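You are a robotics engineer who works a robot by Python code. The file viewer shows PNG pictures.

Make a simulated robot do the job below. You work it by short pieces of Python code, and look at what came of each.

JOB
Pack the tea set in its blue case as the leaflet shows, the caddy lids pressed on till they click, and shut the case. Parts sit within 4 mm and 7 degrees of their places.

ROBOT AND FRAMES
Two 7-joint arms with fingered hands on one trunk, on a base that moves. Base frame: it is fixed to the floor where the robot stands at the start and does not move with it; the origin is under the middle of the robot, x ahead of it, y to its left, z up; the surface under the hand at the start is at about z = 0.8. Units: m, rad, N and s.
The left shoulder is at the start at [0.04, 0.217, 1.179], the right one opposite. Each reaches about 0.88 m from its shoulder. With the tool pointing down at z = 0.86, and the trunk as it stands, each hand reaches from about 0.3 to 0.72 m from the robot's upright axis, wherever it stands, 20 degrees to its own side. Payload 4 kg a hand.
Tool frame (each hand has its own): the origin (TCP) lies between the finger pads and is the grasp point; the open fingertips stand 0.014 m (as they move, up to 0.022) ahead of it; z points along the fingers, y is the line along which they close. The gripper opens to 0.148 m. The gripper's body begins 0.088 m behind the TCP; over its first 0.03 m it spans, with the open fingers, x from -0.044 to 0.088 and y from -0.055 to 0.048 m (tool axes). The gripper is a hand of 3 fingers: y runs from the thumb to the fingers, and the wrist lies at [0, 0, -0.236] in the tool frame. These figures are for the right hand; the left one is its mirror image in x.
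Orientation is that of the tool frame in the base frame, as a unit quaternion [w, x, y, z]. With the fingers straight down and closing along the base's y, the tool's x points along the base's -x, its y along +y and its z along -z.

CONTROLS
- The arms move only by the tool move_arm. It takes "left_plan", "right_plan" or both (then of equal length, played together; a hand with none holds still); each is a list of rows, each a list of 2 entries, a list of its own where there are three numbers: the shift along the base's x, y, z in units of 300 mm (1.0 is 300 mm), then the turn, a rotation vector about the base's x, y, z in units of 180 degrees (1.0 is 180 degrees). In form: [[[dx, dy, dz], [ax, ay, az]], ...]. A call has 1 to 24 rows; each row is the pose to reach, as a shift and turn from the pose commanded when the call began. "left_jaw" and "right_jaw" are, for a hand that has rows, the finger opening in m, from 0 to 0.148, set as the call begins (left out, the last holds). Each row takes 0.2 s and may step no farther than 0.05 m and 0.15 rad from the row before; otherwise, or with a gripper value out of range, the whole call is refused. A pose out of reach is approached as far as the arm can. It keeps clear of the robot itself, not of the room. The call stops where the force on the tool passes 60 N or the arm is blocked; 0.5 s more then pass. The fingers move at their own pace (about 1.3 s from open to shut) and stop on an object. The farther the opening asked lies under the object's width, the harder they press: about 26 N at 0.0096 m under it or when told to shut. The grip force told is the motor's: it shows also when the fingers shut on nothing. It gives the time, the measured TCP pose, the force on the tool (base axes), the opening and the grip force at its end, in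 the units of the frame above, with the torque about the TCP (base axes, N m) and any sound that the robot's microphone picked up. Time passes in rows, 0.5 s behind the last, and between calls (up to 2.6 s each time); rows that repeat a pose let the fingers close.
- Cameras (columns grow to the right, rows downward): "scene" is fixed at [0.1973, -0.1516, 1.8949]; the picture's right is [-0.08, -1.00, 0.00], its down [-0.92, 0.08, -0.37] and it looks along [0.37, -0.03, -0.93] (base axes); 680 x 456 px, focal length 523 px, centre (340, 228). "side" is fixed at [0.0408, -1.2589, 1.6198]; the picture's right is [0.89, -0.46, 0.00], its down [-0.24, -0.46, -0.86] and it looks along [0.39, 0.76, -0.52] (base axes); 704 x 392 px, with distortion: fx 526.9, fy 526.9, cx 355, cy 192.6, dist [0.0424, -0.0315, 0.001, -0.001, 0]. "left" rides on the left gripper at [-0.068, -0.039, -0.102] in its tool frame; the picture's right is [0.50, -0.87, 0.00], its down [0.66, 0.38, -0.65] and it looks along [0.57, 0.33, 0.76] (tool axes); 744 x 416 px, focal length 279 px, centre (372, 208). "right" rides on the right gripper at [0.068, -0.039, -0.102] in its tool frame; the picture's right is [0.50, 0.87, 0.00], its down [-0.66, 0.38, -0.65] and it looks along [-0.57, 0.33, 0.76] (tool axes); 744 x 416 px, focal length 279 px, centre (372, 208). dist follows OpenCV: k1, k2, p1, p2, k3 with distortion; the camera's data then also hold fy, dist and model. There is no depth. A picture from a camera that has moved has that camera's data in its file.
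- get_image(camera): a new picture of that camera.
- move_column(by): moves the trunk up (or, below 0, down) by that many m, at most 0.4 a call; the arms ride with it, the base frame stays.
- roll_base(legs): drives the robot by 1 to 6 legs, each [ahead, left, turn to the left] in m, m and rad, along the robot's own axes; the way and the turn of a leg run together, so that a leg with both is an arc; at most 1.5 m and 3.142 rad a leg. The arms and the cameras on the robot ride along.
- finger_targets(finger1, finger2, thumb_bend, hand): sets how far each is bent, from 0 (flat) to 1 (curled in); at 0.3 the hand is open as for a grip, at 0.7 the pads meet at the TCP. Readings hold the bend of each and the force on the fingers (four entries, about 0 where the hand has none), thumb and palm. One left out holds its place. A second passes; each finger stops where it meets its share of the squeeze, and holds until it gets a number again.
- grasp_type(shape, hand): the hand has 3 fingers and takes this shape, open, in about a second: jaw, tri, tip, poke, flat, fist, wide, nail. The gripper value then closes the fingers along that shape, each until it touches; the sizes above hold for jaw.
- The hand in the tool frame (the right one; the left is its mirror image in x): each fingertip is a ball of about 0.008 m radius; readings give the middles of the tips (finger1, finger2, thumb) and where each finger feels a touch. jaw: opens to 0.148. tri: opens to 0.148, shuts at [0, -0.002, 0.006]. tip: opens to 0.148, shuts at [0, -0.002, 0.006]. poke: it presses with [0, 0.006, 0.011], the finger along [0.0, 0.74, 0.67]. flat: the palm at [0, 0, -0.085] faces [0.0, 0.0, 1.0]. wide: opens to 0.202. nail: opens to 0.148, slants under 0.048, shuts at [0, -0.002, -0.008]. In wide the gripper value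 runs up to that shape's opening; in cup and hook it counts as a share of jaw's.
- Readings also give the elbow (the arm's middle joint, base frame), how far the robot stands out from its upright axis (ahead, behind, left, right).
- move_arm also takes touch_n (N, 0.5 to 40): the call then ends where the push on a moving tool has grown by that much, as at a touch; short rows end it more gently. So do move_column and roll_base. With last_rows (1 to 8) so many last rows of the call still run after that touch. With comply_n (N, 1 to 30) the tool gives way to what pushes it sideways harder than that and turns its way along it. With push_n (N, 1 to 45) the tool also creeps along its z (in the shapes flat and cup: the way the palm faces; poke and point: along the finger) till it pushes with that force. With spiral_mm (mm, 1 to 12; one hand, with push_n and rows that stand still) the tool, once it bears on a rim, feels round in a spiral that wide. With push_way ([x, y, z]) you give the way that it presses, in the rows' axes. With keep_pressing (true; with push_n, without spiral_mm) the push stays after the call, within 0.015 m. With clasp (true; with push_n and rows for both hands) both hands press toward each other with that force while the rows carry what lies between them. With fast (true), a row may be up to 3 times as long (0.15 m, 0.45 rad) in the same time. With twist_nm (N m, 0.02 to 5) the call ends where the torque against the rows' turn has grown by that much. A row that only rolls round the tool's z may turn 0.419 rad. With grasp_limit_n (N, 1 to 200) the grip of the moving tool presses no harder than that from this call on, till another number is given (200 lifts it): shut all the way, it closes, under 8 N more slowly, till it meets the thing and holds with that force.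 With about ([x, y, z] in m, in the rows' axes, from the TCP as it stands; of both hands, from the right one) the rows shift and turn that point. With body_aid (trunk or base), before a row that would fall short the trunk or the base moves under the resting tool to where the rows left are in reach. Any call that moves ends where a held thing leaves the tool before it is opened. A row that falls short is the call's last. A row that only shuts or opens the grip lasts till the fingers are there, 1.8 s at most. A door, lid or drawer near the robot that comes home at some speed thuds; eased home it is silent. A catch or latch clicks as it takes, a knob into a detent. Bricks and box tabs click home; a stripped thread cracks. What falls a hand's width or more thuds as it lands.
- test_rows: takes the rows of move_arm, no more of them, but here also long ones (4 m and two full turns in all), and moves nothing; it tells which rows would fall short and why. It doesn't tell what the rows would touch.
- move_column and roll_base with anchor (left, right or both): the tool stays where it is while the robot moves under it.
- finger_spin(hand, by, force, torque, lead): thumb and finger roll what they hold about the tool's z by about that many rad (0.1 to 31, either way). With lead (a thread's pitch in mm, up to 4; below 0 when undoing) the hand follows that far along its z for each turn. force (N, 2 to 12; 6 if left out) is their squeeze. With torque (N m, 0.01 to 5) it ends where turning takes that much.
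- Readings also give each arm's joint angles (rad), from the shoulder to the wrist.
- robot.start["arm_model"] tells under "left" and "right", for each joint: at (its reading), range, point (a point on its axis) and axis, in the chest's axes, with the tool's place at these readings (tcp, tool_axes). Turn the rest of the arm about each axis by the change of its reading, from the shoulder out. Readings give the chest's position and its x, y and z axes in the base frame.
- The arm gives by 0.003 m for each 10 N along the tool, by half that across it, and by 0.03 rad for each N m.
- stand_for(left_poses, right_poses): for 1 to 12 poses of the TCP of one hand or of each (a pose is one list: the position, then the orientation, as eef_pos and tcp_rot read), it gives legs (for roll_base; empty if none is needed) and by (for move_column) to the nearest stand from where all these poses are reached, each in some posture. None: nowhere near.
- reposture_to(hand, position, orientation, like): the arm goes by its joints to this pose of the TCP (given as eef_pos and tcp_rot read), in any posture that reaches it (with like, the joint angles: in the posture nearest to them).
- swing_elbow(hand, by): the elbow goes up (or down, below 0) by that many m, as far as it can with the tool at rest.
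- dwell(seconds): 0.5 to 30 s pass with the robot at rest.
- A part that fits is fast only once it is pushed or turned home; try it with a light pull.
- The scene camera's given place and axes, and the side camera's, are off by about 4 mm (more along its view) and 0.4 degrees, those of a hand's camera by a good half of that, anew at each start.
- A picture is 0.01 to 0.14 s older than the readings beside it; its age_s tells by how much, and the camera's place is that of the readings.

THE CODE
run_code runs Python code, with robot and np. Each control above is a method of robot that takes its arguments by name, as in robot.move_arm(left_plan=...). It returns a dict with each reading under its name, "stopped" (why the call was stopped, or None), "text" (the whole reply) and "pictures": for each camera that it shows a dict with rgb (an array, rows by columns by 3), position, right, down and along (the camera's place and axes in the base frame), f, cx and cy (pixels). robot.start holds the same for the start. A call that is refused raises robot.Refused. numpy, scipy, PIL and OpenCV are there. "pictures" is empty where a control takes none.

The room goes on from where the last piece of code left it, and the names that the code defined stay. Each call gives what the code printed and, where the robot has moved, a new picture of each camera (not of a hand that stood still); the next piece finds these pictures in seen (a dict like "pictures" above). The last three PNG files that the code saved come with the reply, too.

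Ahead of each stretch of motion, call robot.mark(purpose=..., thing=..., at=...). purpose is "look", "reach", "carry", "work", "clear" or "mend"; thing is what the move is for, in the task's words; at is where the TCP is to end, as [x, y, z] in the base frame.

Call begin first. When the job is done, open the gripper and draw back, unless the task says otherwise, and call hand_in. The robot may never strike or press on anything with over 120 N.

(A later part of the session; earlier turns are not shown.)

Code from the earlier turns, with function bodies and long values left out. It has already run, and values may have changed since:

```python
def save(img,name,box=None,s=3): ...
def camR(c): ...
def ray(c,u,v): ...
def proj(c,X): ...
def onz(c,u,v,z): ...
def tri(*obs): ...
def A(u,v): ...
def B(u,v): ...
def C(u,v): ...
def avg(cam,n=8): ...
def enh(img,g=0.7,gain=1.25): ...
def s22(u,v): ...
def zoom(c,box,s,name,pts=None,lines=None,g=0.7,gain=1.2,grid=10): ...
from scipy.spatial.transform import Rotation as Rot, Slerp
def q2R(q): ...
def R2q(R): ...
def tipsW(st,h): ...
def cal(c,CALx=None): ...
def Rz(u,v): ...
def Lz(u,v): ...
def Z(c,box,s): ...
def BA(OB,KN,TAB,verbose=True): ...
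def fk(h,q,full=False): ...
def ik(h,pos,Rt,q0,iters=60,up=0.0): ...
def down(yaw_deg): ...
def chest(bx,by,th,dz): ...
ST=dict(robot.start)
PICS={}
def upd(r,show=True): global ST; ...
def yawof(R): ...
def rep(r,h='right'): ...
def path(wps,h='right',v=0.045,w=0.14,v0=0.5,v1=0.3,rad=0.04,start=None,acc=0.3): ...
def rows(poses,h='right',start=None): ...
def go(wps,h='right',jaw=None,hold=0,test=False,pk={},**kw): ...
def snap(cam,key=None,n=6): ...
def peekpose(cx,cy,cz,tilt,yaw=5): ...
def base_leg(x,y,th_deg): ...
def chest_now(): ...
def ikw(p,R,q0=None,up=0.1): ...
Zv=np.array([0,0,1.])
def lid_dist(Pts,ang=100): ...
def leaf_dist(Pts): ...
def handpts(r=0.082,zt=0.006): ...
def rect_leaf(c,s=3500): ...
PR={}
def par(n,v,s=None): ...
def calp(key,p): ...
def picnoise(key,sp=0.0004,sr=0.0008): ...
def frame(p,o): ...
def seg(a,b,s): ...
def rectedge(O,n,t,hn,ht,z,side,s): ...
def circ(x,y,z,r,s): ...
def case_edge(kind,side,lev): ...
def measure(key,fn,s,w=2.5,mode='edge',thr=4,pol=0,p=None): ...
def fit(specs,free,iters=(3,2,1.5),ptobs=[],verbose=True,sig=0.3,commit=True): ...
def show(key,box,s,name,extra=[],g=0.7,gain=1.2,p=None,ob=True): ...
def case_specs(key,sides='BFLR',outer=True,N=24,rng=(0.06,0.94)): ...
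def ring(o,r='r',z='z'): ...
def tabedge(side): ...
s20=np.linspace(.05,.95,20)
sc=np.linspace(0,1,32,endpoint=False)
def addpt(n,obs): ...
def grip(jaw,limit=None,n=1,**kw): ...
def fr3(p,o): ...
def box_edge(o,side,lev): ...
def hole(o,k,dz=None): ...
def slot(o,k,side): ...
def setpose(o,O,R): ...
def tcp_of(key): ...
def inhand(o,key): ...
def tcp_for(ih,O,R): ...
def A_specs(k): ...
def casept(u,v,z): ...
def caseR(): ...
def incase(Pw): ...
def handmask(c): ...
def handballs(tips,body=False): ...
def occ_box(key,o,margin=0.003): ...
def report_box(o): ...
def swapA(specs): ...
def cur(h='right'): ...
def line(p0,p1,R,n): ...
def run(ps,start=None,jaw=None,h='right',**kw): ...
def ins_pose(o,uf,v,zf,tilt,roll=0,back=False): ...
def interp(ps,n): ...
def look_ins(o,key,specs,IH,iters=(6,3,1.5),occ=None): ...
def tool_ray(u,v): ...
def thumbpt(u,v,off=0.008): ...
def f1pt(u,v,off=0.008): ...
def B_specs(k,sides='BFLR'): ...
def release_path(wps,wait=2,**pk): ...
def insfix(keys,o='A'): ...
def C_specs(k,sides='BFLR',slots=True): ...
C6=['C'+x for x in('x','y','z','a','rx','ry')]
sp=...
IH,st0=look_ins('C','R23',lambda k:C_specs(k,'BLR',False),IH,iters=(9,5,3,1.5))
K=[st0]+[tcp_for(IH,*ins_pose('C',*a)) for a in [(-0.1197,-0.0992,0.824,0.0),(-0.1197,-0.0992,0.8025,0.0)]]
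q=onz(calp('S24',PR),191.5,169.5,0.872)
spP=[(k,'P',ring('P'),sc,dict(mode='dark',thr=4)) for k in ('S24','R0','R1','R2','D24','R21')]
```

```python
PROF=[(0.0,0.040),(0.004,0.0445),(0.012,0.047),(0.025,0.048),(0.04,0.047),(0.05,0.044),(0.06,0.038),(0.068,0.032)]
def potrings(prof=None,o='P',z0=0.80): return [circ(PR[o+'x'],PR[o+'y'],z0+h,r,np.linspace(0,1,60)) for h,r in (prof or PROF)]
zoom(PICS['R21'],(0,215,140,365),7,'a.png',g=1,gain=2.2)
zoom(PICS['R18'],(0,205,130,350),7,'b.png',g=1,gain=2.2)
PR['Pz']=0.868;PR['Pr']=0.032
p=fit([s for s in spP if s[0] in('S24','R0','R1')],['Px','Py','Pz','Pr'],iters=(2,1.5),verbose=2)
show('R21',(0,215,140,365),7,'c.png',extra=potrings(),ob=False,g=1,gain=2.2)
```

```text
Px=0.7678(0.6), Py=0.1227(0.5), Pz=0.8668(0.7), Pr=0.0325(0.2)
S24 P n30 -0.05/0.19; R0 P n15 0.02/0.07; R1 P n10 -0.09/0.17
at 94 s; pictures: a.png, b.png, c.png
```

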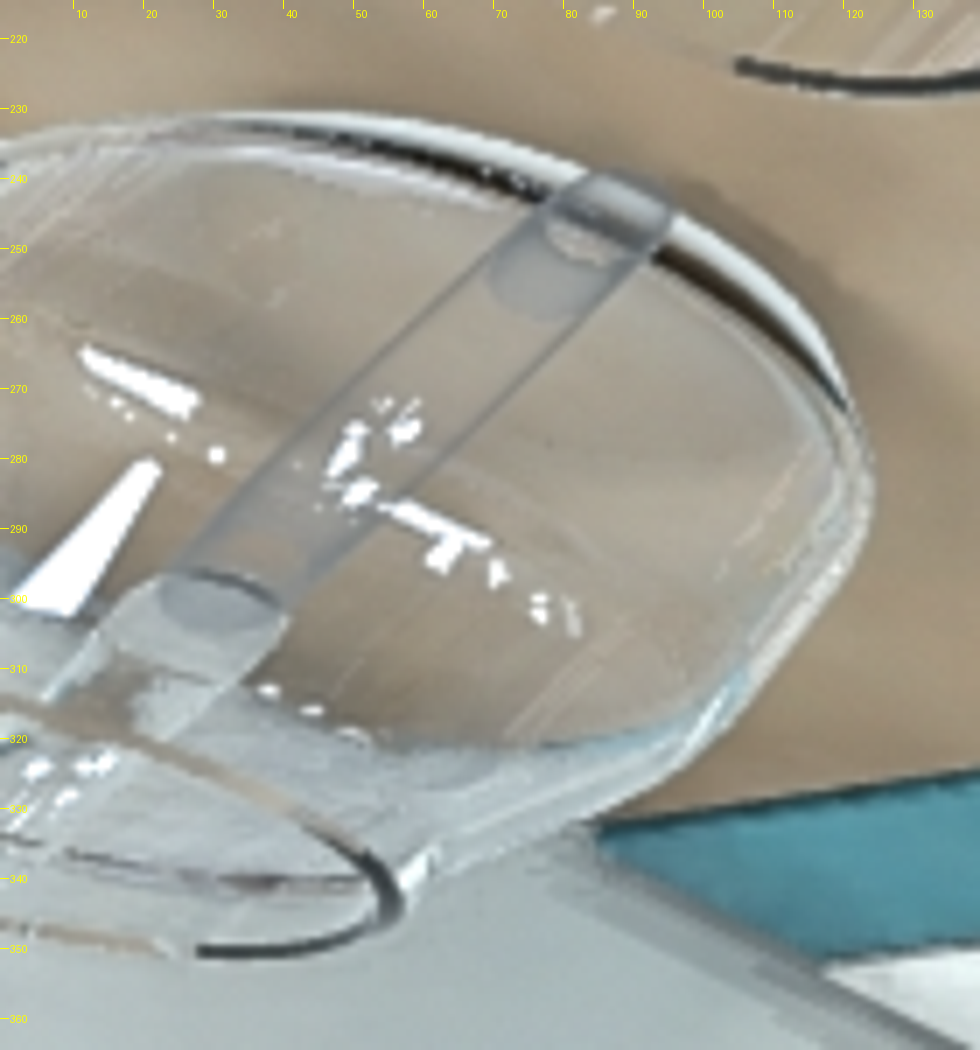

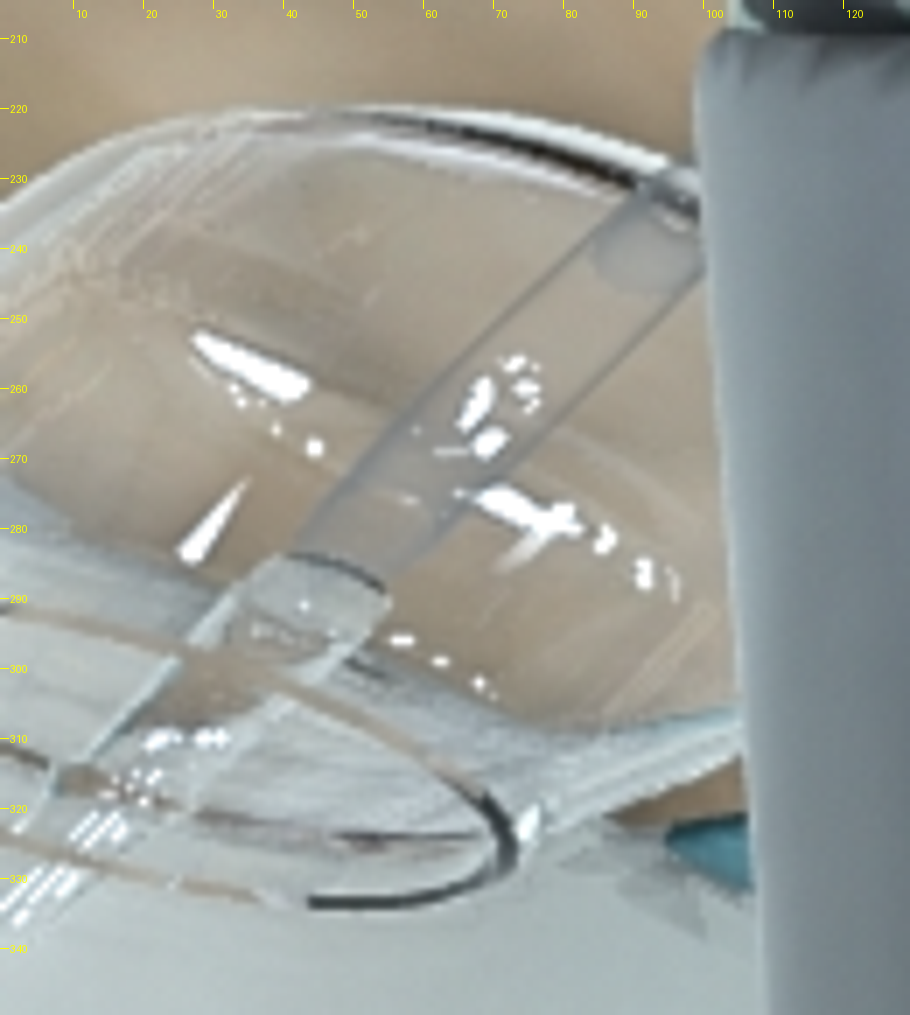

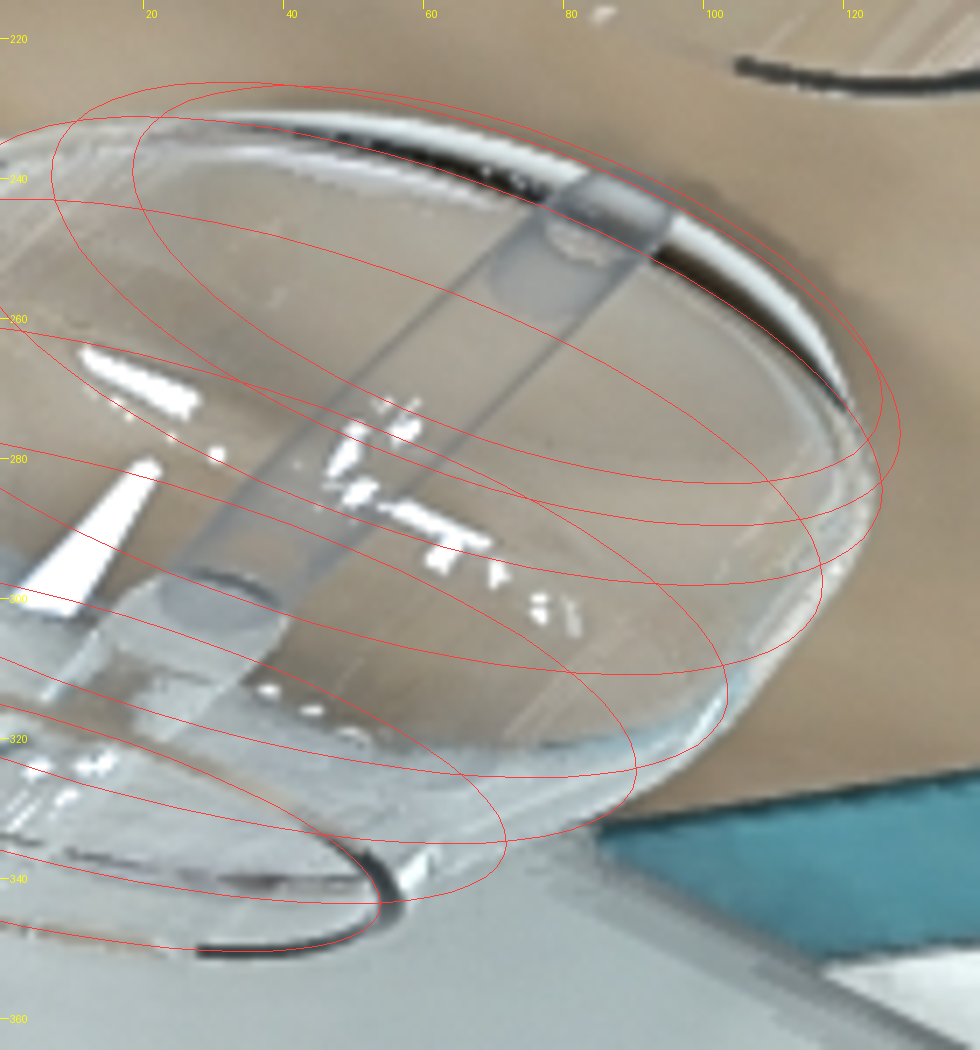

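```python
Sc=calp('S24',PR); Pc=np.array([PR['Px'],PR['Py']])
for nm,uv,zs in (('spout',(177.3,143.8),(0.862,0.868,0.874)),('handle',(211.5,204.5),(0.825,0.835,0.845))):
    for z in zs:
        d=onz(Sc,*uv,z)[:2]-Pc; print(nm,z,np.linalg.norm(d).round(4),np.degrees(np.arctan2(d[1],d[0]))%180)
# hole depths from earlier close views
keep=dict(PR)
PR.update(Bx=0.4681,By=0.0154,Ba=1.6546,Bz=0.8803,Brx=0,Bry=0); par('dB',0.032)
fit([('R10','hb',hole('B','h3','dB'),np.r_[np.linspace(.05,.2,10),np.linspace(.8,.95,10)],dict(thr=1.5))],['dB'],iters=(5,2),verbose=2); dB=PR['dB']
PR.update(Cx=0.4704,Cy=0.0150,Ca=1.6546,Cz=0.8402,Crx=0,Cry=0); par('dC',0.03)
fit([('R18',h,hole('C',h,'dC'),np.r_[np.linspace(0,.15,8),np.linspace(.85,.99,8)],dict(thr=1.5)) for h in('q1','q3','q4')],['dC'],iters=(5,2),verbose=2); dC=PR['dC']
PR.update(Ax=0.4679,Ay=0.0150,Aa=1.6542,Az=0.9205,Arx=0,Ary=0); par('dA',0.03)
fit([('R4',h,hole('A',h,'dA'),np.r_[np.linspace(0,.15,8),np.linspace(.85,.99,8)],dict(thr=1.5)) for h in('h1','h2')],['dA'],iters=(5,2),verbose=2); dA=PR['dA']
PR.update(keep)
p0,R0_=cur()
r=run(path([(p0+[-0.001,-0.002,0.05],R0_)],v=0.03,v1=1))
robot.mark(purpose='reach',thing='teapot',at=[0.768,0.123,0.848])
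r=go([(cur()[0]+[-0.03,0.05,0.09],None,0.06),((0.53,-0.27,1.0),down(-20))],jaw=0.135,pk=dict(v0=1))
snap('right','R25'); snap('scene','S25'); snap('side','D25')
print(base_leg(-0.004,-0.02,55))
```

```text
spout 0.862 0.0786 25.69377413719005
spout 0.868 0.0745 25.686547545248036
spout 0.874 0.0703 25.678468183440078
handle 0.825 0.0778 26.52693786793739
handle 0.835 0.083 26.477738693021195
handle 0.845 0.0882 26.43435403145355
dB=0.0313(0.2)
R10 hb n20 -0.01/0.24
dC=0.0302(0.2)
R18 q1 n16 -0.12/0.73; R18 q3 n15 0.04/0.24; R18 q4 n16 -0.18/0.32
dA=0.0314(0.1)
R4 h1 n16 -0.03/0.08; R4 h2 n16 0.06/0.15
t 95.4 stopped: None | pos [ 0.6136 -0.5332  0.8838] yaw -41.1 z [ 0.042  0.072 -0.997] F [-0.3, -0.8, 0.2] M [-0.03, 0.01, -0.01] gap 0.0443 grip 0.1 ff [0.0, 0.1, 0.0, 0.0, 0.0, 0.0]
   q [ 1.15  1.26 -1.16  1.06 -2.16  1.77  1.81] tips [[0.039, 0.0225, 0.0063], [-0.0395, 0.0221, 0.0062], [-0.0003, -0.0213, 0.0054]]
   >> right joints allow a turn about the tool's z of: [1.222, -4.887]
t 98.5 stopped: None | pos [ 0.5309 -0.2683  0.9984] yaw -19.7 z [ 0.006 -0.001 -1.   ] F [-0.9, 0.1, 0.7] M [0.0, -0.01, -0.05] gap 0.1353 grip 0.0 ff [0.1, 0.0, 0.0, 0.1, 0.0, 0.1]
   q [ 1.42  1.08 -1.2   1.9  -2.4   2.29  2.17] tips [[0.065, 0.0373, 0.0059], [-0.0655, 0.0375, 0.0055], [0.0001, -0.0746, 0.0064]]
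   >> right joints allow a turn about the tool's z of: [1.222, -5.411]
[0.020346364938543682, 0.03130555348034615, 0.6689310885968813]
at 99 s; pictures: scene, right, side
```

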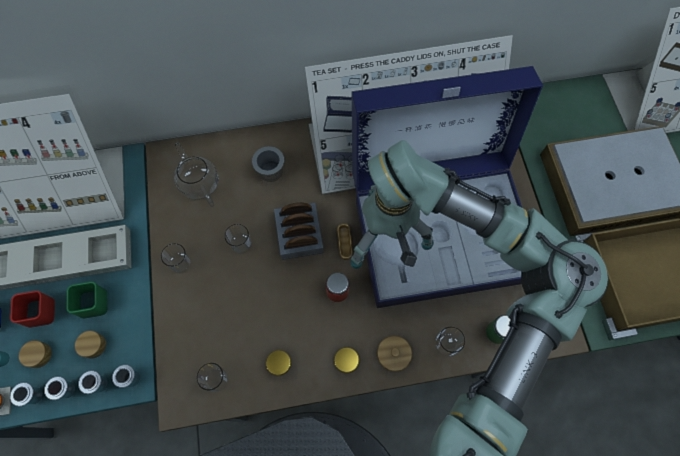

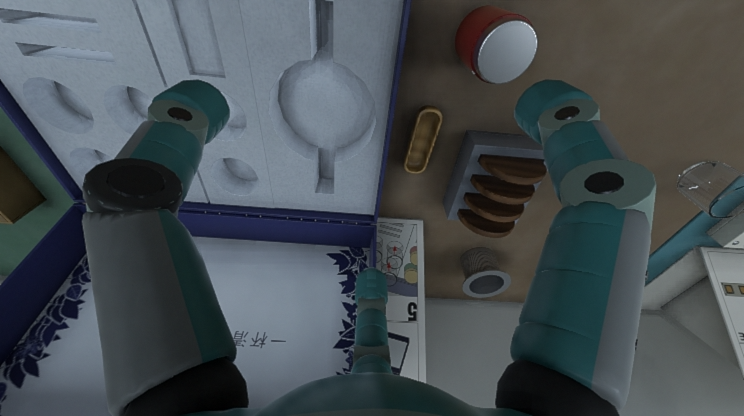

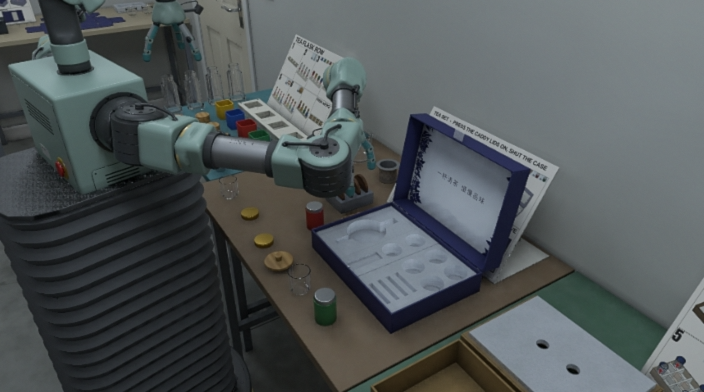

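```python
r=upd(robot.roll_base(legs=[base_leg(-0.004,-0.02,55)])); print(ST['robot x, y, heading'])
snap('right','R26'); snap('scene','S26'); snap('side','D26')
gP=np.array([PR['Px'],PR['Py'],0.846]); RP=down(26)
go([(gP+[-0.03,0,0.10],RP,0.04),(gP+[0,0,0.06],RP),(gP,RP)],test=True)
```

```text
t 100.9 stopped: None | pos [0.5435 0.1414 0.9973] yaw 18.2 z [ 0.006  0.003 -1.   ] F [0.0, -0.1, 0.6] M [-0.01, -0.01, 0.01] gap 0.1353 grip 0.1 ff [0.0, 0.1, 0.1, 0.1, 0.0, 0.0]
   q [ 1.42  1.08 -1.2   1.89 -2.4   2.29  2.17] tips [[0.065, 0.0373, 0.0059], [-0.0655, 0.0375, 0.0055], [0.0001, -0.0746, 0.0064]]
[-0.0084, -0.0208, 0.957]
9 rows; every row is in reach
right fingertips at the last pose, as now bent (base frame): [[0.693, 0.128, 0.841], [0.81, 0.185, 0.841], [0.801, 0.055, 0.841]]
at 101 s; pictures: scene, right, left, side
```

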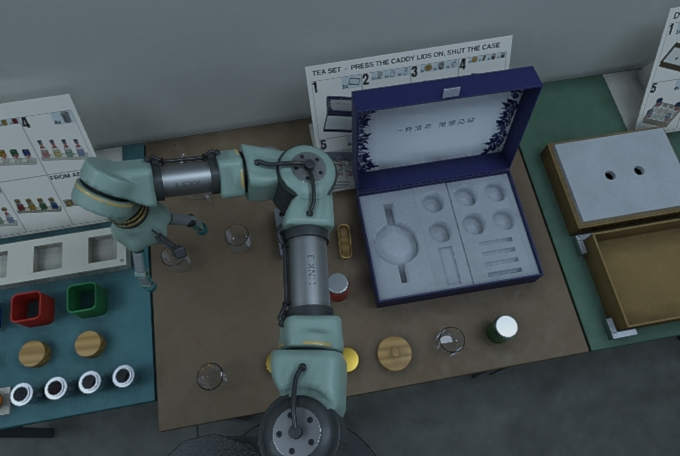

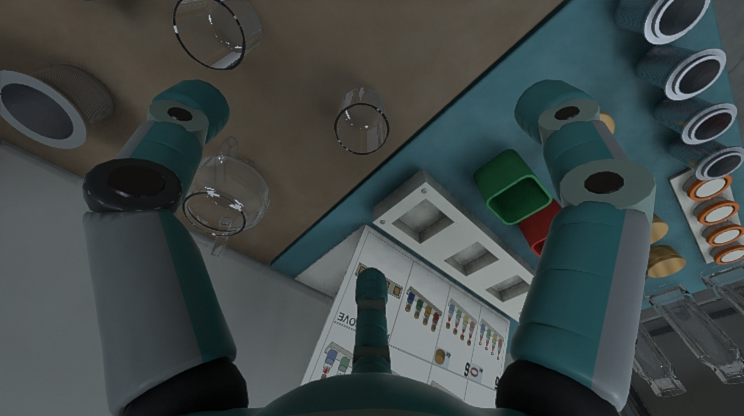

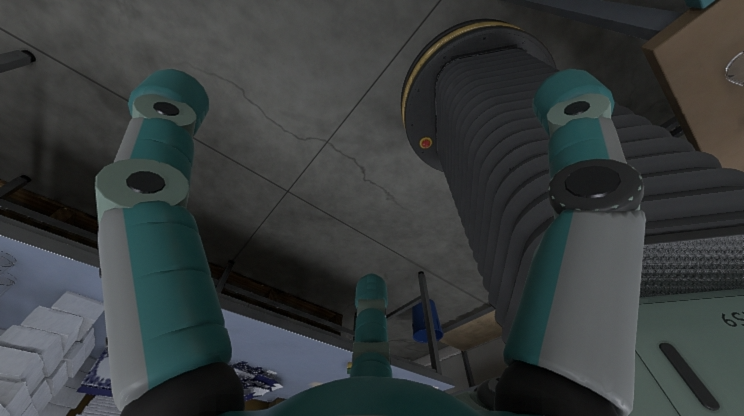

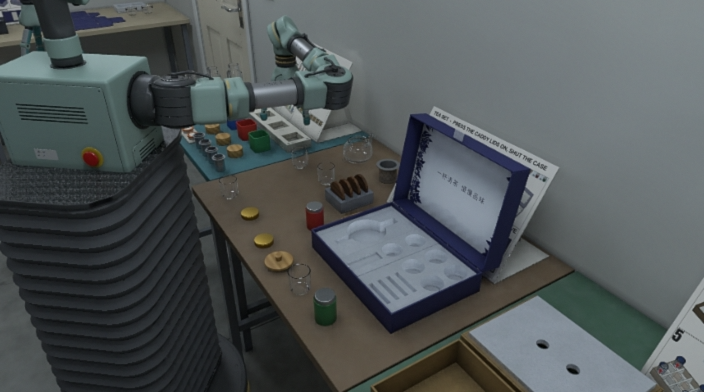

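```python
picnoise('R26',0.003,0.005); picnoise('R25')
sp=[('R26',o,ring(o),sc,dict(mode='dark',thr=4)) for o in('k2','k3')]+[('R26','inf'+r_,ring('inf',r_),sc,dict(thr=3,ws=.7)) for r_ in('r','ri')]
fit(sp,['R26_%d'%i for i in range(6)],iters=(4,2,1.5),verbose=3)
fit([(k,'P',ring('P'),sc,dict(mode='dark',thr=4)) for k in ('S24','R26','R21','R18')],['Px','Py','Pz','Pr'],iters=(2,1.5),verbose=2)
fit(case_specs('S26',outer=False)[1:2]+[('S26','coF',case_edge('o','F','tab'),s20,dict(thr=4))]+[('D26','co'+sd,case_edge('o',sd,'tab'),s20,dict(thr=4)) for sd in 'FR']+[('D26','coL',case_edge('o','L','top'),s20,dict(thr=4))],['cx','cy','ca'],iters=(2,1.5),verbose=2,commit=False)
for o,v in (('A',0.011),('B',0.109),('C',-0.099)):
    setpose(o,casept(0,v,0.845),caseR())
def flat_specs(k):
    return [(k,h,hole('A',h),sc,dict(thr=2.5,sig=.5)) for h in('h1','h2')]+[(k,'s'+sd,slot('A','s1',sd),s20,dict(thr=2.5)) for sd in 'LR']+B_specs(k,'')+C_specs(k,'',False)+[(k,o+'B',box_edge(o,'B','top'),s20,dict(thr=6)) for o in 'ABC']
sp=flat_specs('S26')+flat_specs('R25')+[('R25','coL',case_edge('o','L','top'),s20,dict(thr=5)),('R25','BL',box_edge('B','L','top'),s20,dict(thr=6)),('R25','CR',box_edge('C','R','top'),s20,dict(thr=6))]
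fit(sp,[o+x for o in 'ABC' for x in 'xya']+['R25_%d'%i for i in range(6)],iters=(3,2,1.5),verbose=1)
for o in 'ABC': report_box(o)
show('R25',(0,0,500,280),3,'a.png',g=.6); show('S26',(350,170,550,310),7,'b.png')
```

```text
R26_0=-0.0005(0.4), R26_1=0.0003(0.9), R26_2=-0.0001(0.6), R26_3=0.0027(3.4), R26_4=0.0025(1.5), R26_5=-0.0002(0.8)
R26 k2 n30 0.01/0.13; R26 k3 n23 -0.20/0.27; R26 infr n24 0.06/0.06; R26 infri n28 -0.38/0.09
Px=0.7665(0.4), Py=0.1220(0.2), Pz=0.8683(0.2), Pr=0.0322(0.2)
S24 P n29 0.00/0.06; R26 P n9 -0.08/0.15; R21 P n14 0.05/0.25; R18 P n18 0.12/0.28
cx=0.5754(0.1), cy=-0.4179(0.3), ca=0.0786(1.5)
S26 ciF n24 -0.08/0.07; S26 coF n20 -0.00/0.03; D26 coF n20 0.08/0.03; D26 coR n20 0.04/0.05; D26 coL n20 -0.18/0.14
Ax=0.5750(0.2), Ay=-0.4069(0.2), Aa=0.0825(2.1), Bx=0.5661(0.2), By=-0.3096(0.1), Ba=0.0813(1.3), Cx=0.5835(0.2), Cy=-0.5170(0.3), Ca=0.0805(2.3)
BL [119.4  49.  805. ] BR [119.6 -25.9 805. ] FL [-118.8   48.5  805. ] FR [-118.7  -26.5  805. ] | half case 119.98584821301374 170.18914030613374 yaw err 0.13470875477286848
BL [118.3 169.8 805. ] BR [118.5  48.5 805. ] FL [-119.9  169.6  805. ] FR [-119.8   48.2  805. ] | half case 119.98584821301374 170.18914030613374 yaw err 0.06353977151206126
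BL [119.1 -29.3 805. ] BR [ 119.2 -168.9  805. ] FL [-119.2  -29.4  805. ] FR [-119.1 -169.   805. ] | half case 119.98584821301374 170.18914030613374 yaw err 0.020659848103624076
at 101 s; pictures: a.png, b.png
```

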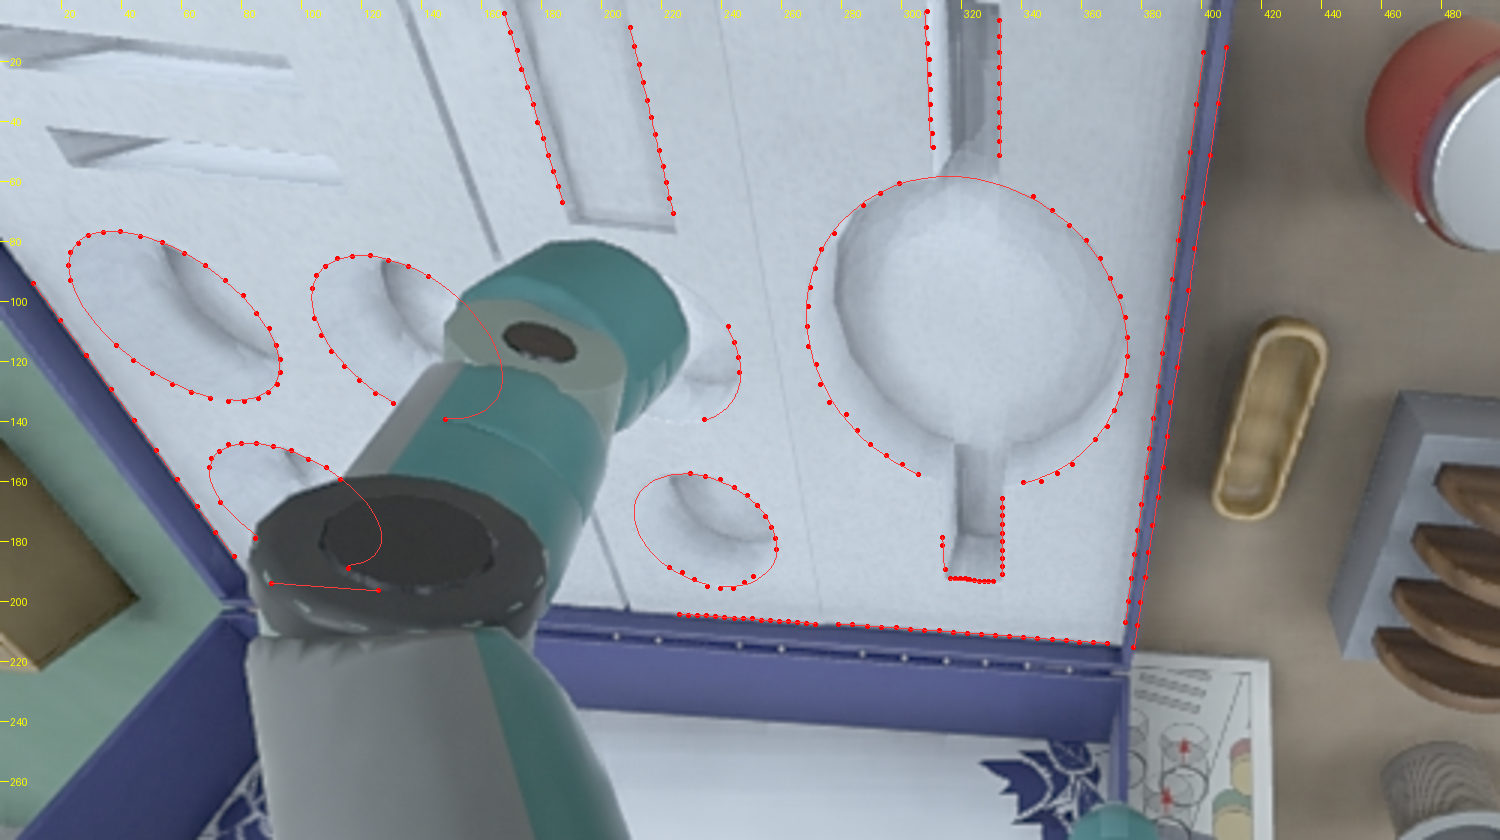

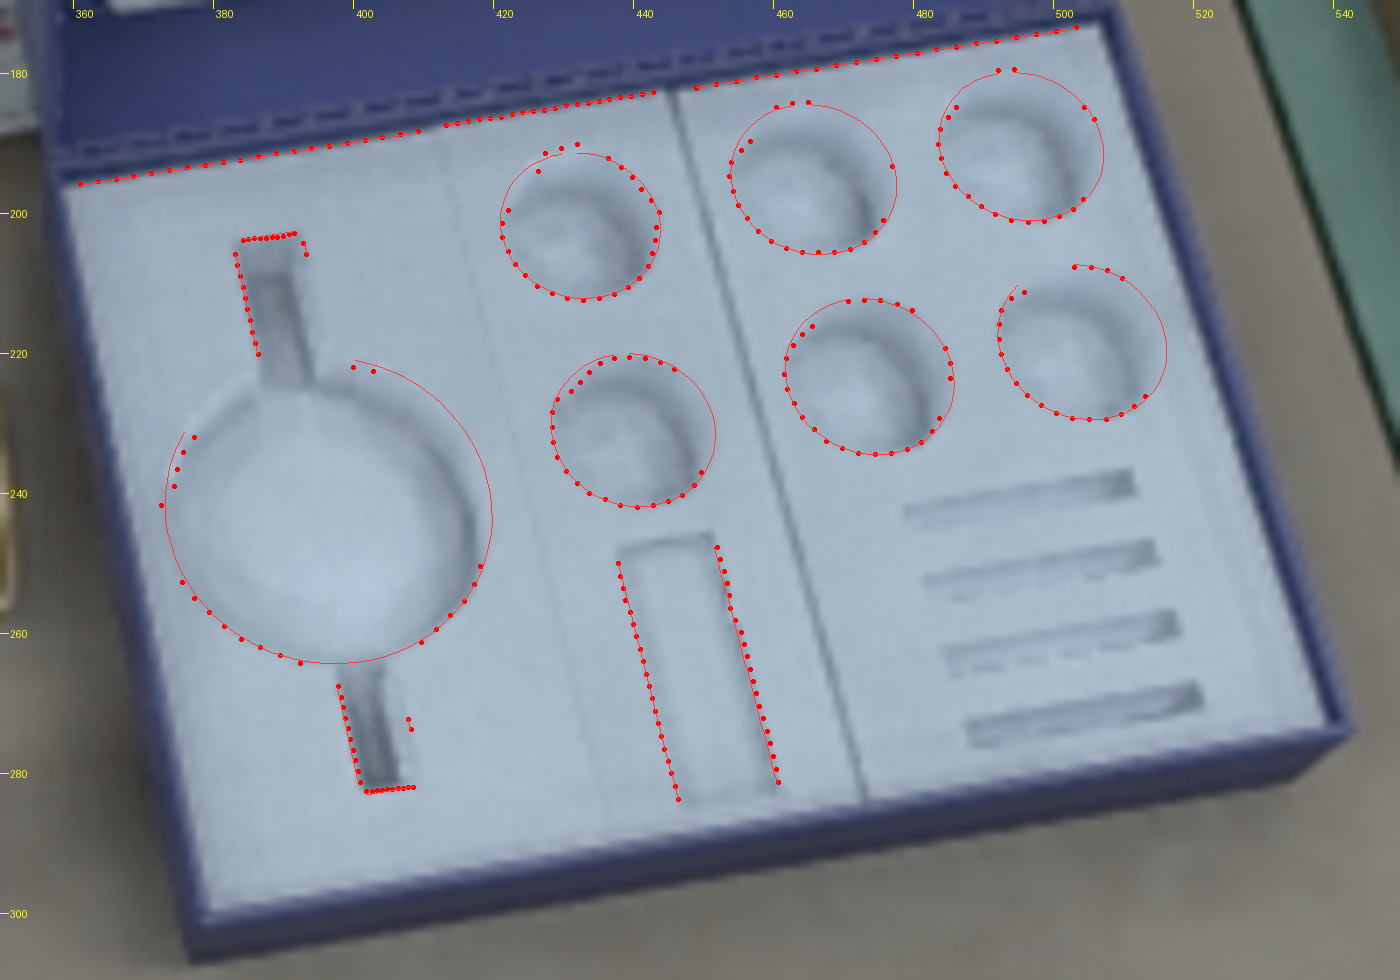

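```python
gP=np.array([PR['Px'],PR['Py'],0.846]); RP=down(26)
r=go([(gP+[-0.025,0,0.11],RP,0.05),(gP+[0,0,0.055],RP)])
snap('right','R27',10); picnoise('R27')
fit([('R27','P',ring('P'),sc,dict(mode='dark',thr=4,ws=1.5))],['Px','Py'],iters=(6,3,2),verbose=2,commit=False)
def potaxis(p,a,o='P'):
    O=np.array([p[o+'x'],p[o+'y'],p[o+'z']]); d=np.array([np.cos(a),np.sin(a),0]); return [np.array([O+d*0.033,O+d*0.075]),np.array([O-d*0.045-Zv*0.015,O-d*0.08-Zv*0.02,O-d*0.08-Zv*0.04])]
show('R27',(150,0,600,300),3.3,'a.png',extra=potaxis(fit.p,np.radians(26)),g=.9,gain=2)
```

```text
t 103.2 stopped: None | pos [0.7655 0.1215 0.9025] yaw 26.1 z [-0.001  0.004 -1.   ] F [0.1, -0.5, -0.3] M [-0.02, 0.02, 0.03] gap 0.1353 grip 0.1 ff [0.0, 0.0, 0.1, 0.0, 0.0, 0.0]
   q [ 1.38  0.91 -1.3   0.81 -2.35  1.91  1.34] tips [[0.065, 0.0373, 0.0059], [-0.0655, 0.0375, 0.0055], [0.0001, -0.0746, 0.0064]]
   >> right joints allow a turn about the tool's z of: [1.745, -4.363]
Px=0.7667(0.2), Py=0.1211(0.1)
R27 P n29 -0.31/0.57
at 103 s; pictures: scene, right, side, a.png
```

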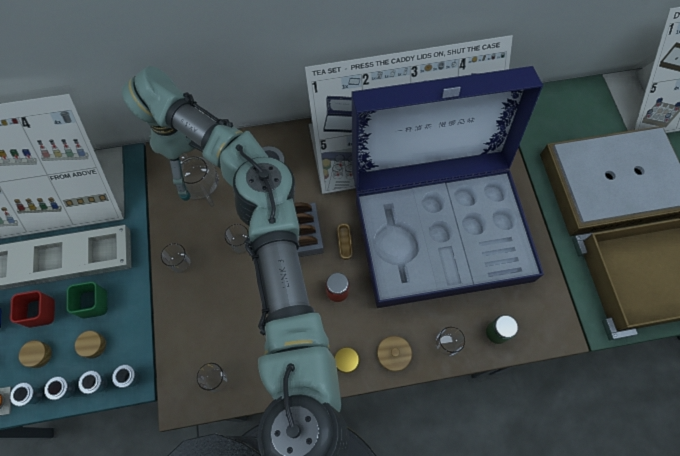

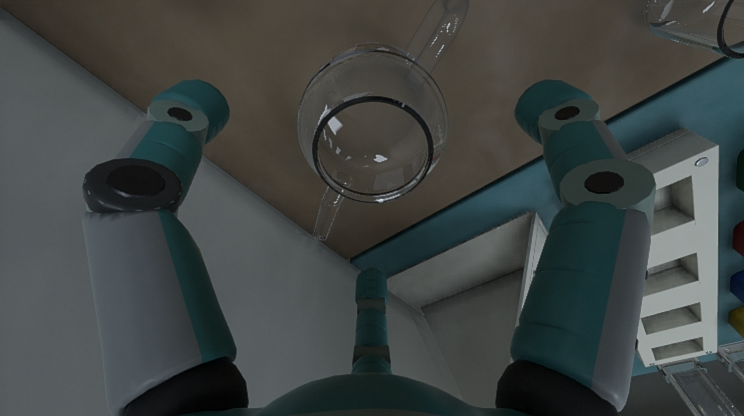

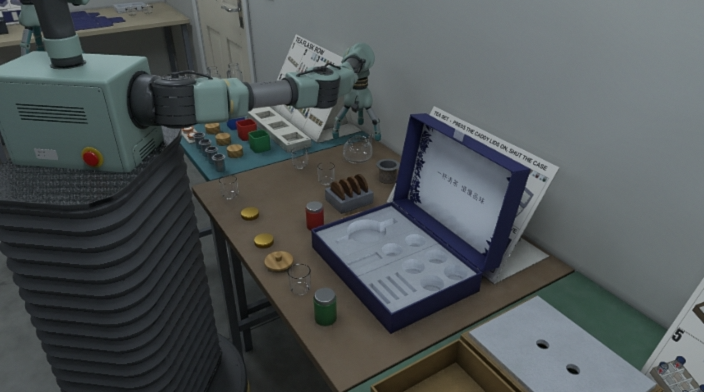

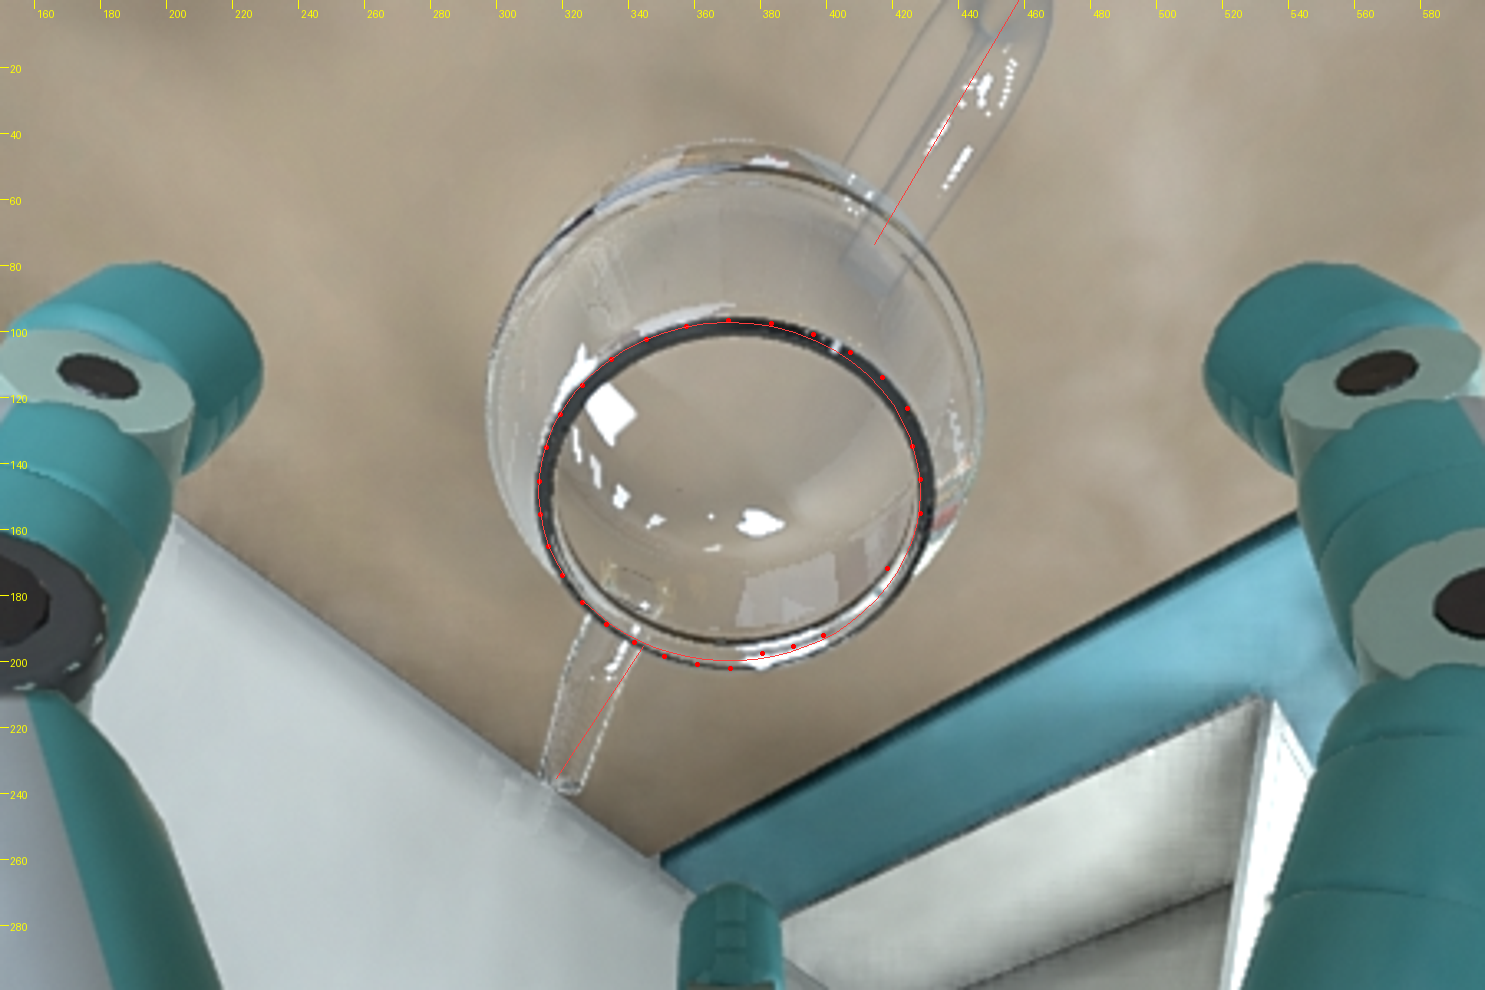

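```python
par('Pro',0.0338); par('Pri',0.0312); PR['Px']=0.7667; PR['Py']=0.1222
sN=np.linspace(0,1,48,endpoint=False)
def ringpol(k,o,r,pol,s=sN,thr=4,z='z',**kw): return (k,o+r,ring(o,r,z),s,dict(thr=thr,pol=pol,**kw))
# sign of the normal: find which way it points for this camera
def outsign(k,fn):
    c=calp(k,PR); s=np.array([0.,1e-4]); uv=proj(c,fn(PR,s)); tg=uv[1]-uv[0]; ctr=proj(c,fn(PR,np.linspace(0,1,20,endpoint=False))).mean(0); return int(np.sign(np.array([-tg[1],tg[0]])@(uv[0]-ctr)))
sg=outsign('R27',ring('P')); print(sg)
spP2=[ringpol('R27','P','ro',sg),ringpol('R27','P','ri',-sg)]+[(k,'P',ring('P'),sc,dict(mode='dark',thr=4)) for k in ('S24','R26','R21','R18')]
fit(spP2,['Px','Py','Pz','Pr','Pro','Pri'],iters=(3,2,1.5),verbose=2)
tip,e_=tri((calp('R27',PR),319.3,238.3),(calp('S24',PR),177.3,143.8)); d=tip[:2]-[PR['Px'],PR['Py']]; print(tip,e_,np.linalg.norm(d),np.degrees(np.arctan2(d[1],d[0])))
aP=np.degrees(np.arctan2(d[1],d[0])); SP=(np.linalg.norm(d),tip[2]-PR['Pz'])
show('R27',(250,0,500,260),4,'a.png',extra=potaxis(fit.p,np.radians(aP)),g=.9,gain=2)
gP=np.array([PR['Px'],PR['Py'],0.846]); RP=down(26)
r=go([(gP,RP)],pk=dict(v=0.025),jaw=0.125)
r=grip(0.0,11,n=3)
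r=upd(robot.dwell(seconds=0.5)); snap('right','R28',10)
```

```text
1
Px=0.7663(0.1), Py=0.1223(0.1), Pz=0.8684(0.1), Pr=0.0320(0.1), Pro=0.0338(0.1), Pri=0.0310(0.1)
R27 Pro n47 -0.01/0.09; R27 Pri n32 0.02/0.09; S24 P n30 -0.17/0.14; R26 P n9 -0.05/0.10; R21 P n14 0.04/0.09; R18 P n18 0.15/0.32
[0.8322 0.1538 0.8722] [array([-0.1,  0. ]), array([-0. ,  0.1])] 0.07307136139694508 25.514297485201297
t 105.6 stopped: None | pos [0.7679 0.1229 0.8453] yaw 26.0 z [-0.004 -0.009 -1.   ] F [-0.2, 0.4, 0.1] M [0.0, 0.01, 0.01] gap 0.1234 grip 0.1 ff [0.1, 0.0, 0.0, 0.0, 0.0, 0.0]
   q [ 1.28  0.85 -1.26  0.7  -2.32  1.78  1.35] tips [[0.0608, 0.0354, 0.0061], [-0.061, 0.0349, 0.0055], [-0.0005, -0.0712, 0.006]]
   >> right joints allow a turn about the tool's z of: [1.745, -4.363]
t 108.2 stopped: None | pos [0.7677 0.1231 0.8457] yaw 26.0 z [-0.003 -0.005 -1.   ] F [0.1, 0.1, 1.0] M [0.03, -0.05, -0.02] gap 0.0881 grip 10.8 ff [8.3, 9.0, 0.0, 0.0, 7.8, 0.0]
   q [ 1.28  0.85 -1.26  0.7  -2.32  1.78  1.35] tips [[0.0463, 0.026, 0.0058], [-0.0442, 0.0247, 0.0058], [0.0005, -0.0532, 0.006]]
   >> left_mean force: [-0.07, 0.12, 0.15] | right_mean force: [0.05, -0.02, 0.03] | right_touch: [[0.0404, 0.0241, 0.0067], [-0.0387, 0.0233, 0.007], [0.001, -0.0485, 0.0077]] | right joints allow a turn about the tool's z of: [1.745, -4.363]
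t 108.7 stopped: None | pos [0.7677 0.1231 0.8456] yaw 26.0 z [-0.003 -0.007 -1.   ] F [-0.6, 0.5, 0.5] M [-0.01, -0.04, 0.02] gap 0.0881 grip 10.8 ff [8.3, 9.1, 0.0, 0.1, 7.7, 0.0]
   q [ 1.28  0.85 -1.26  0.7  -2.32  1.78  1.35] tips [[0.0463, 0.026, 0.0058], [-0.0442, 0.0247, 0.0058], [0.0005, -0.0532, 0.006]]
   >> left_mean force: [-0.01, -0.06, -0.04] | right_mean force: [-0.09, 0.58, 0.54] | right_touch: [[0.0411, 0.0242, 0.0067], [-0.0386, 0.0232, 0.0075], [0.0011, -0.0475, 0.0073]]
at 109 s; pictures: scene, right, side, a.png
```

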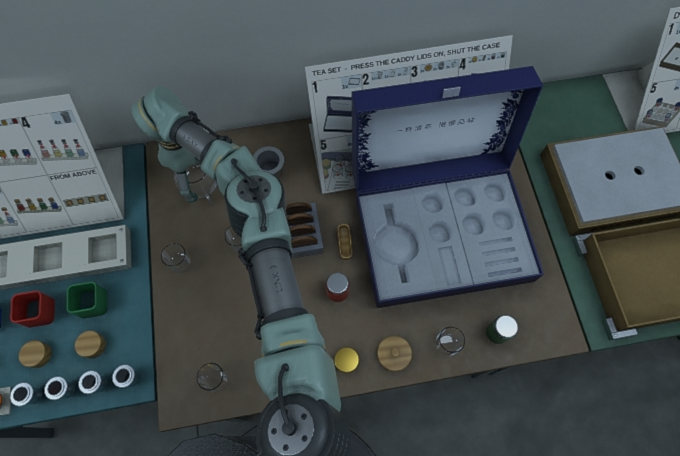

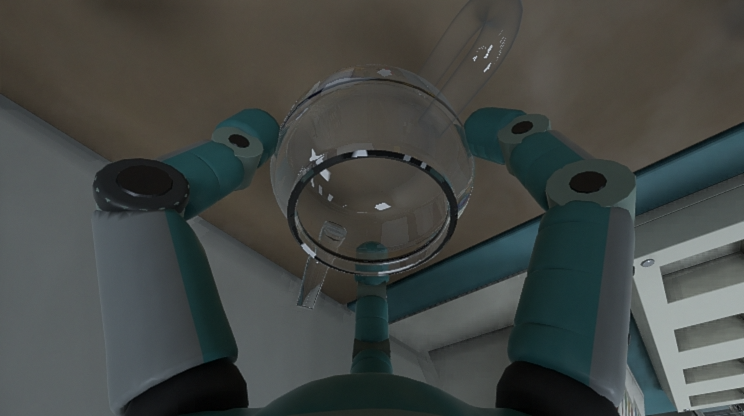

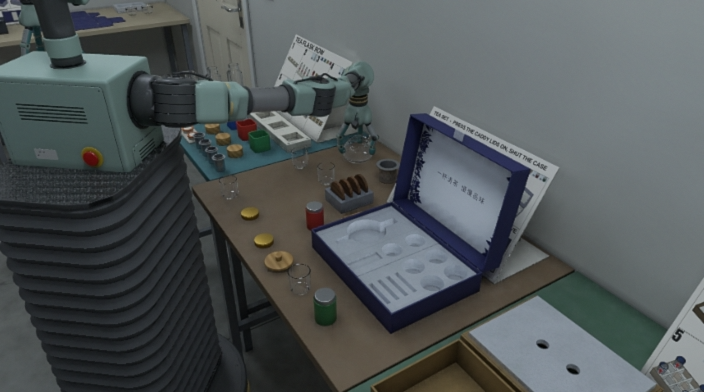

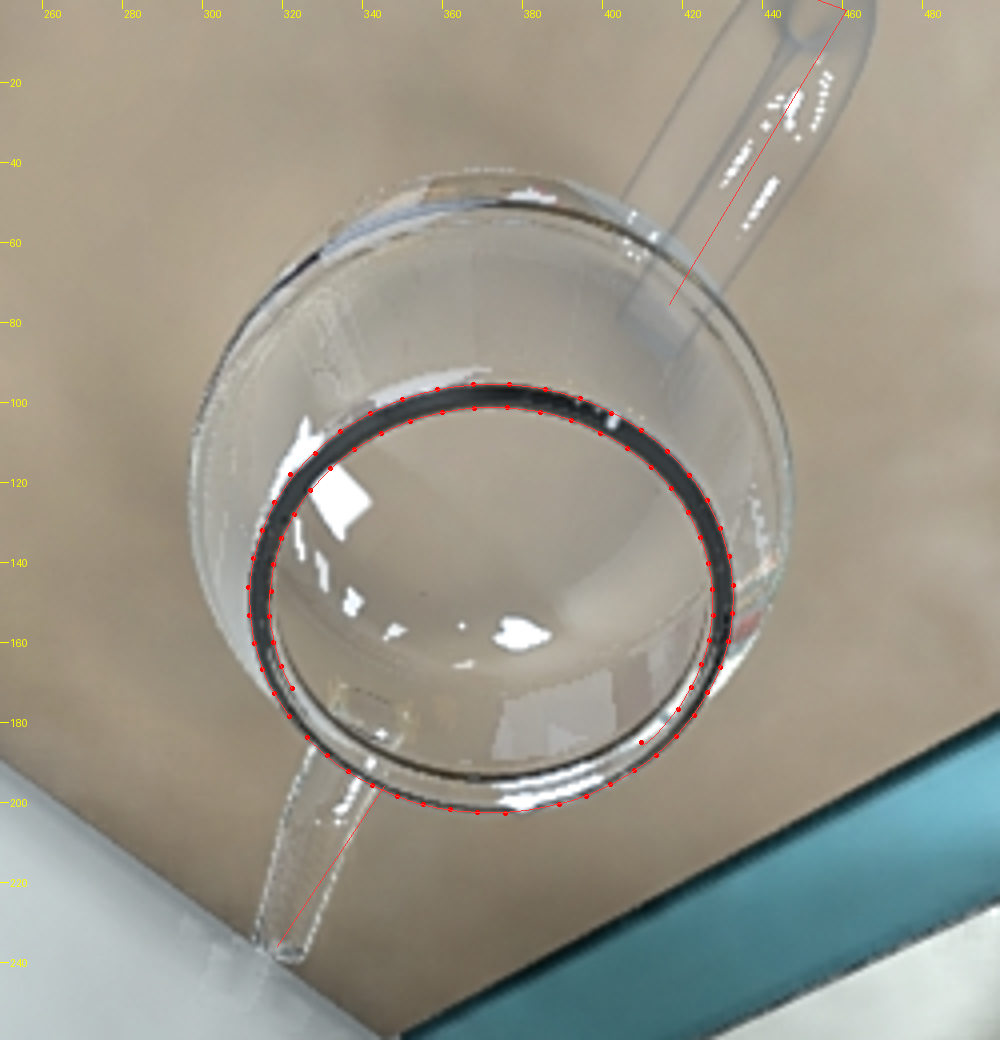

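```python
def ring(o,r='r',z='z',dz=0):
    def f(p,s):
        R=Rot.from_rotvec([p.get(o+'rx',0),p.get(o+'ry',0),0]); h=p[o+dz] if isinstance(dz,str) else dz
        return np.array([p[o+'x'],p[o+'y'],p[o+z]])+R.apply(circ(0,0,-h,p[o+r],s))
    return f
par('Pa',np.radians(aP)); par('Prx',0,0.01); par('Pry',0,0.01); picnoise('R28')
def P_specs(k): return [ringpol(k,'P','ro',1),ringpol(k,'P','ri',-1,s=np.linspace(0.33,0.97,32))]
fit(P_specs('R28'),['Px','Py','Pz'],iters=(5,3,1.5),verbose=2); show('R28',(250,0,540,320),3.3,'a.png',g=.9,gain=2)
IH=inhand('P','R28'); print(IH[0])
def inspt(o,u,v,z):
    O,R=fr3(PR,o); q=O+R.apply([u,v,0]); q[2]=z; return q
ph,Rh=tcp_for(IH,inspt('B',0,0,0.856+0.0684),Rot.from_euler('z',PR['Ba'])); p0,R0_=cur()
wp=[(p0+[-0.005,0,0.11],R0_,0.04),(np.array([0.60,-0.10,0.965]),down(12),0.1),(ph+[0,0,0.06],Rh,0.04),(ph,Rh)]
robot.mark(purpose='carry',thing='teapot',at=(ph-[0,0,0.042]).round(4).tolist())
go(wp,test=True,pk=dict(v=0.04,v0=0.3))
r=go(wp,pk=dict(v=0.04,v0=0.3),hold=2)
snap('right','R29',10); picnoise('R29'); snap('scene','S29'); snap('side','D29')
```

```text
Px=0.7676(0.1), Py=0.1228(0.1), Pz=0.8691(0.2)
R28 Pro n39 0.02/0.20; R28 Pri n31 0.01/0.10
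[ 0.0014 -0.0014 -0.0229]
18 rows; every row is in reach
right fingertips at the last pose, as now bent (base frame): [[0.519, -0.286, 0.896], [0.609, -0.279, 0.895], [0.572, -0.361, 0.896]]
t 113.0 stopped: None | pos [ 0.5668 -0.3104  0.9012] yaw 5.2 z [-0.006 -0.008 -1.   ] F [0.9, 0.4, -3.1] M [-0.02, -0.02, -0.04] gap 0.0877 grip 11.0 ff [7.9, 8.1, 0.0, 0.0, 7.6, 0.0]
   q [ 1.42  2.21 -1.7   1.93 -2.04  1.56  1.69] tips [[0.0451, 0.0258, 0.0062], [-0.0426, 0.0246, 0.0059], [0.0005, -0.0532, 0.006]]
   >> left_mean force: [0.01, -0.15, -0.21] | right_mean force: [0.56, -0.33, -2.01] | right_touch: [[0.0415, 0.0224, 0.0071], [-0.0389, 0.0221, 0.0069], [0.0007, -0.0478, 0.007]] | right joints allow a turn about the tool's z of: [1.92, -4.712]
at 113 s; pictures: scene, right, side, a.png
```

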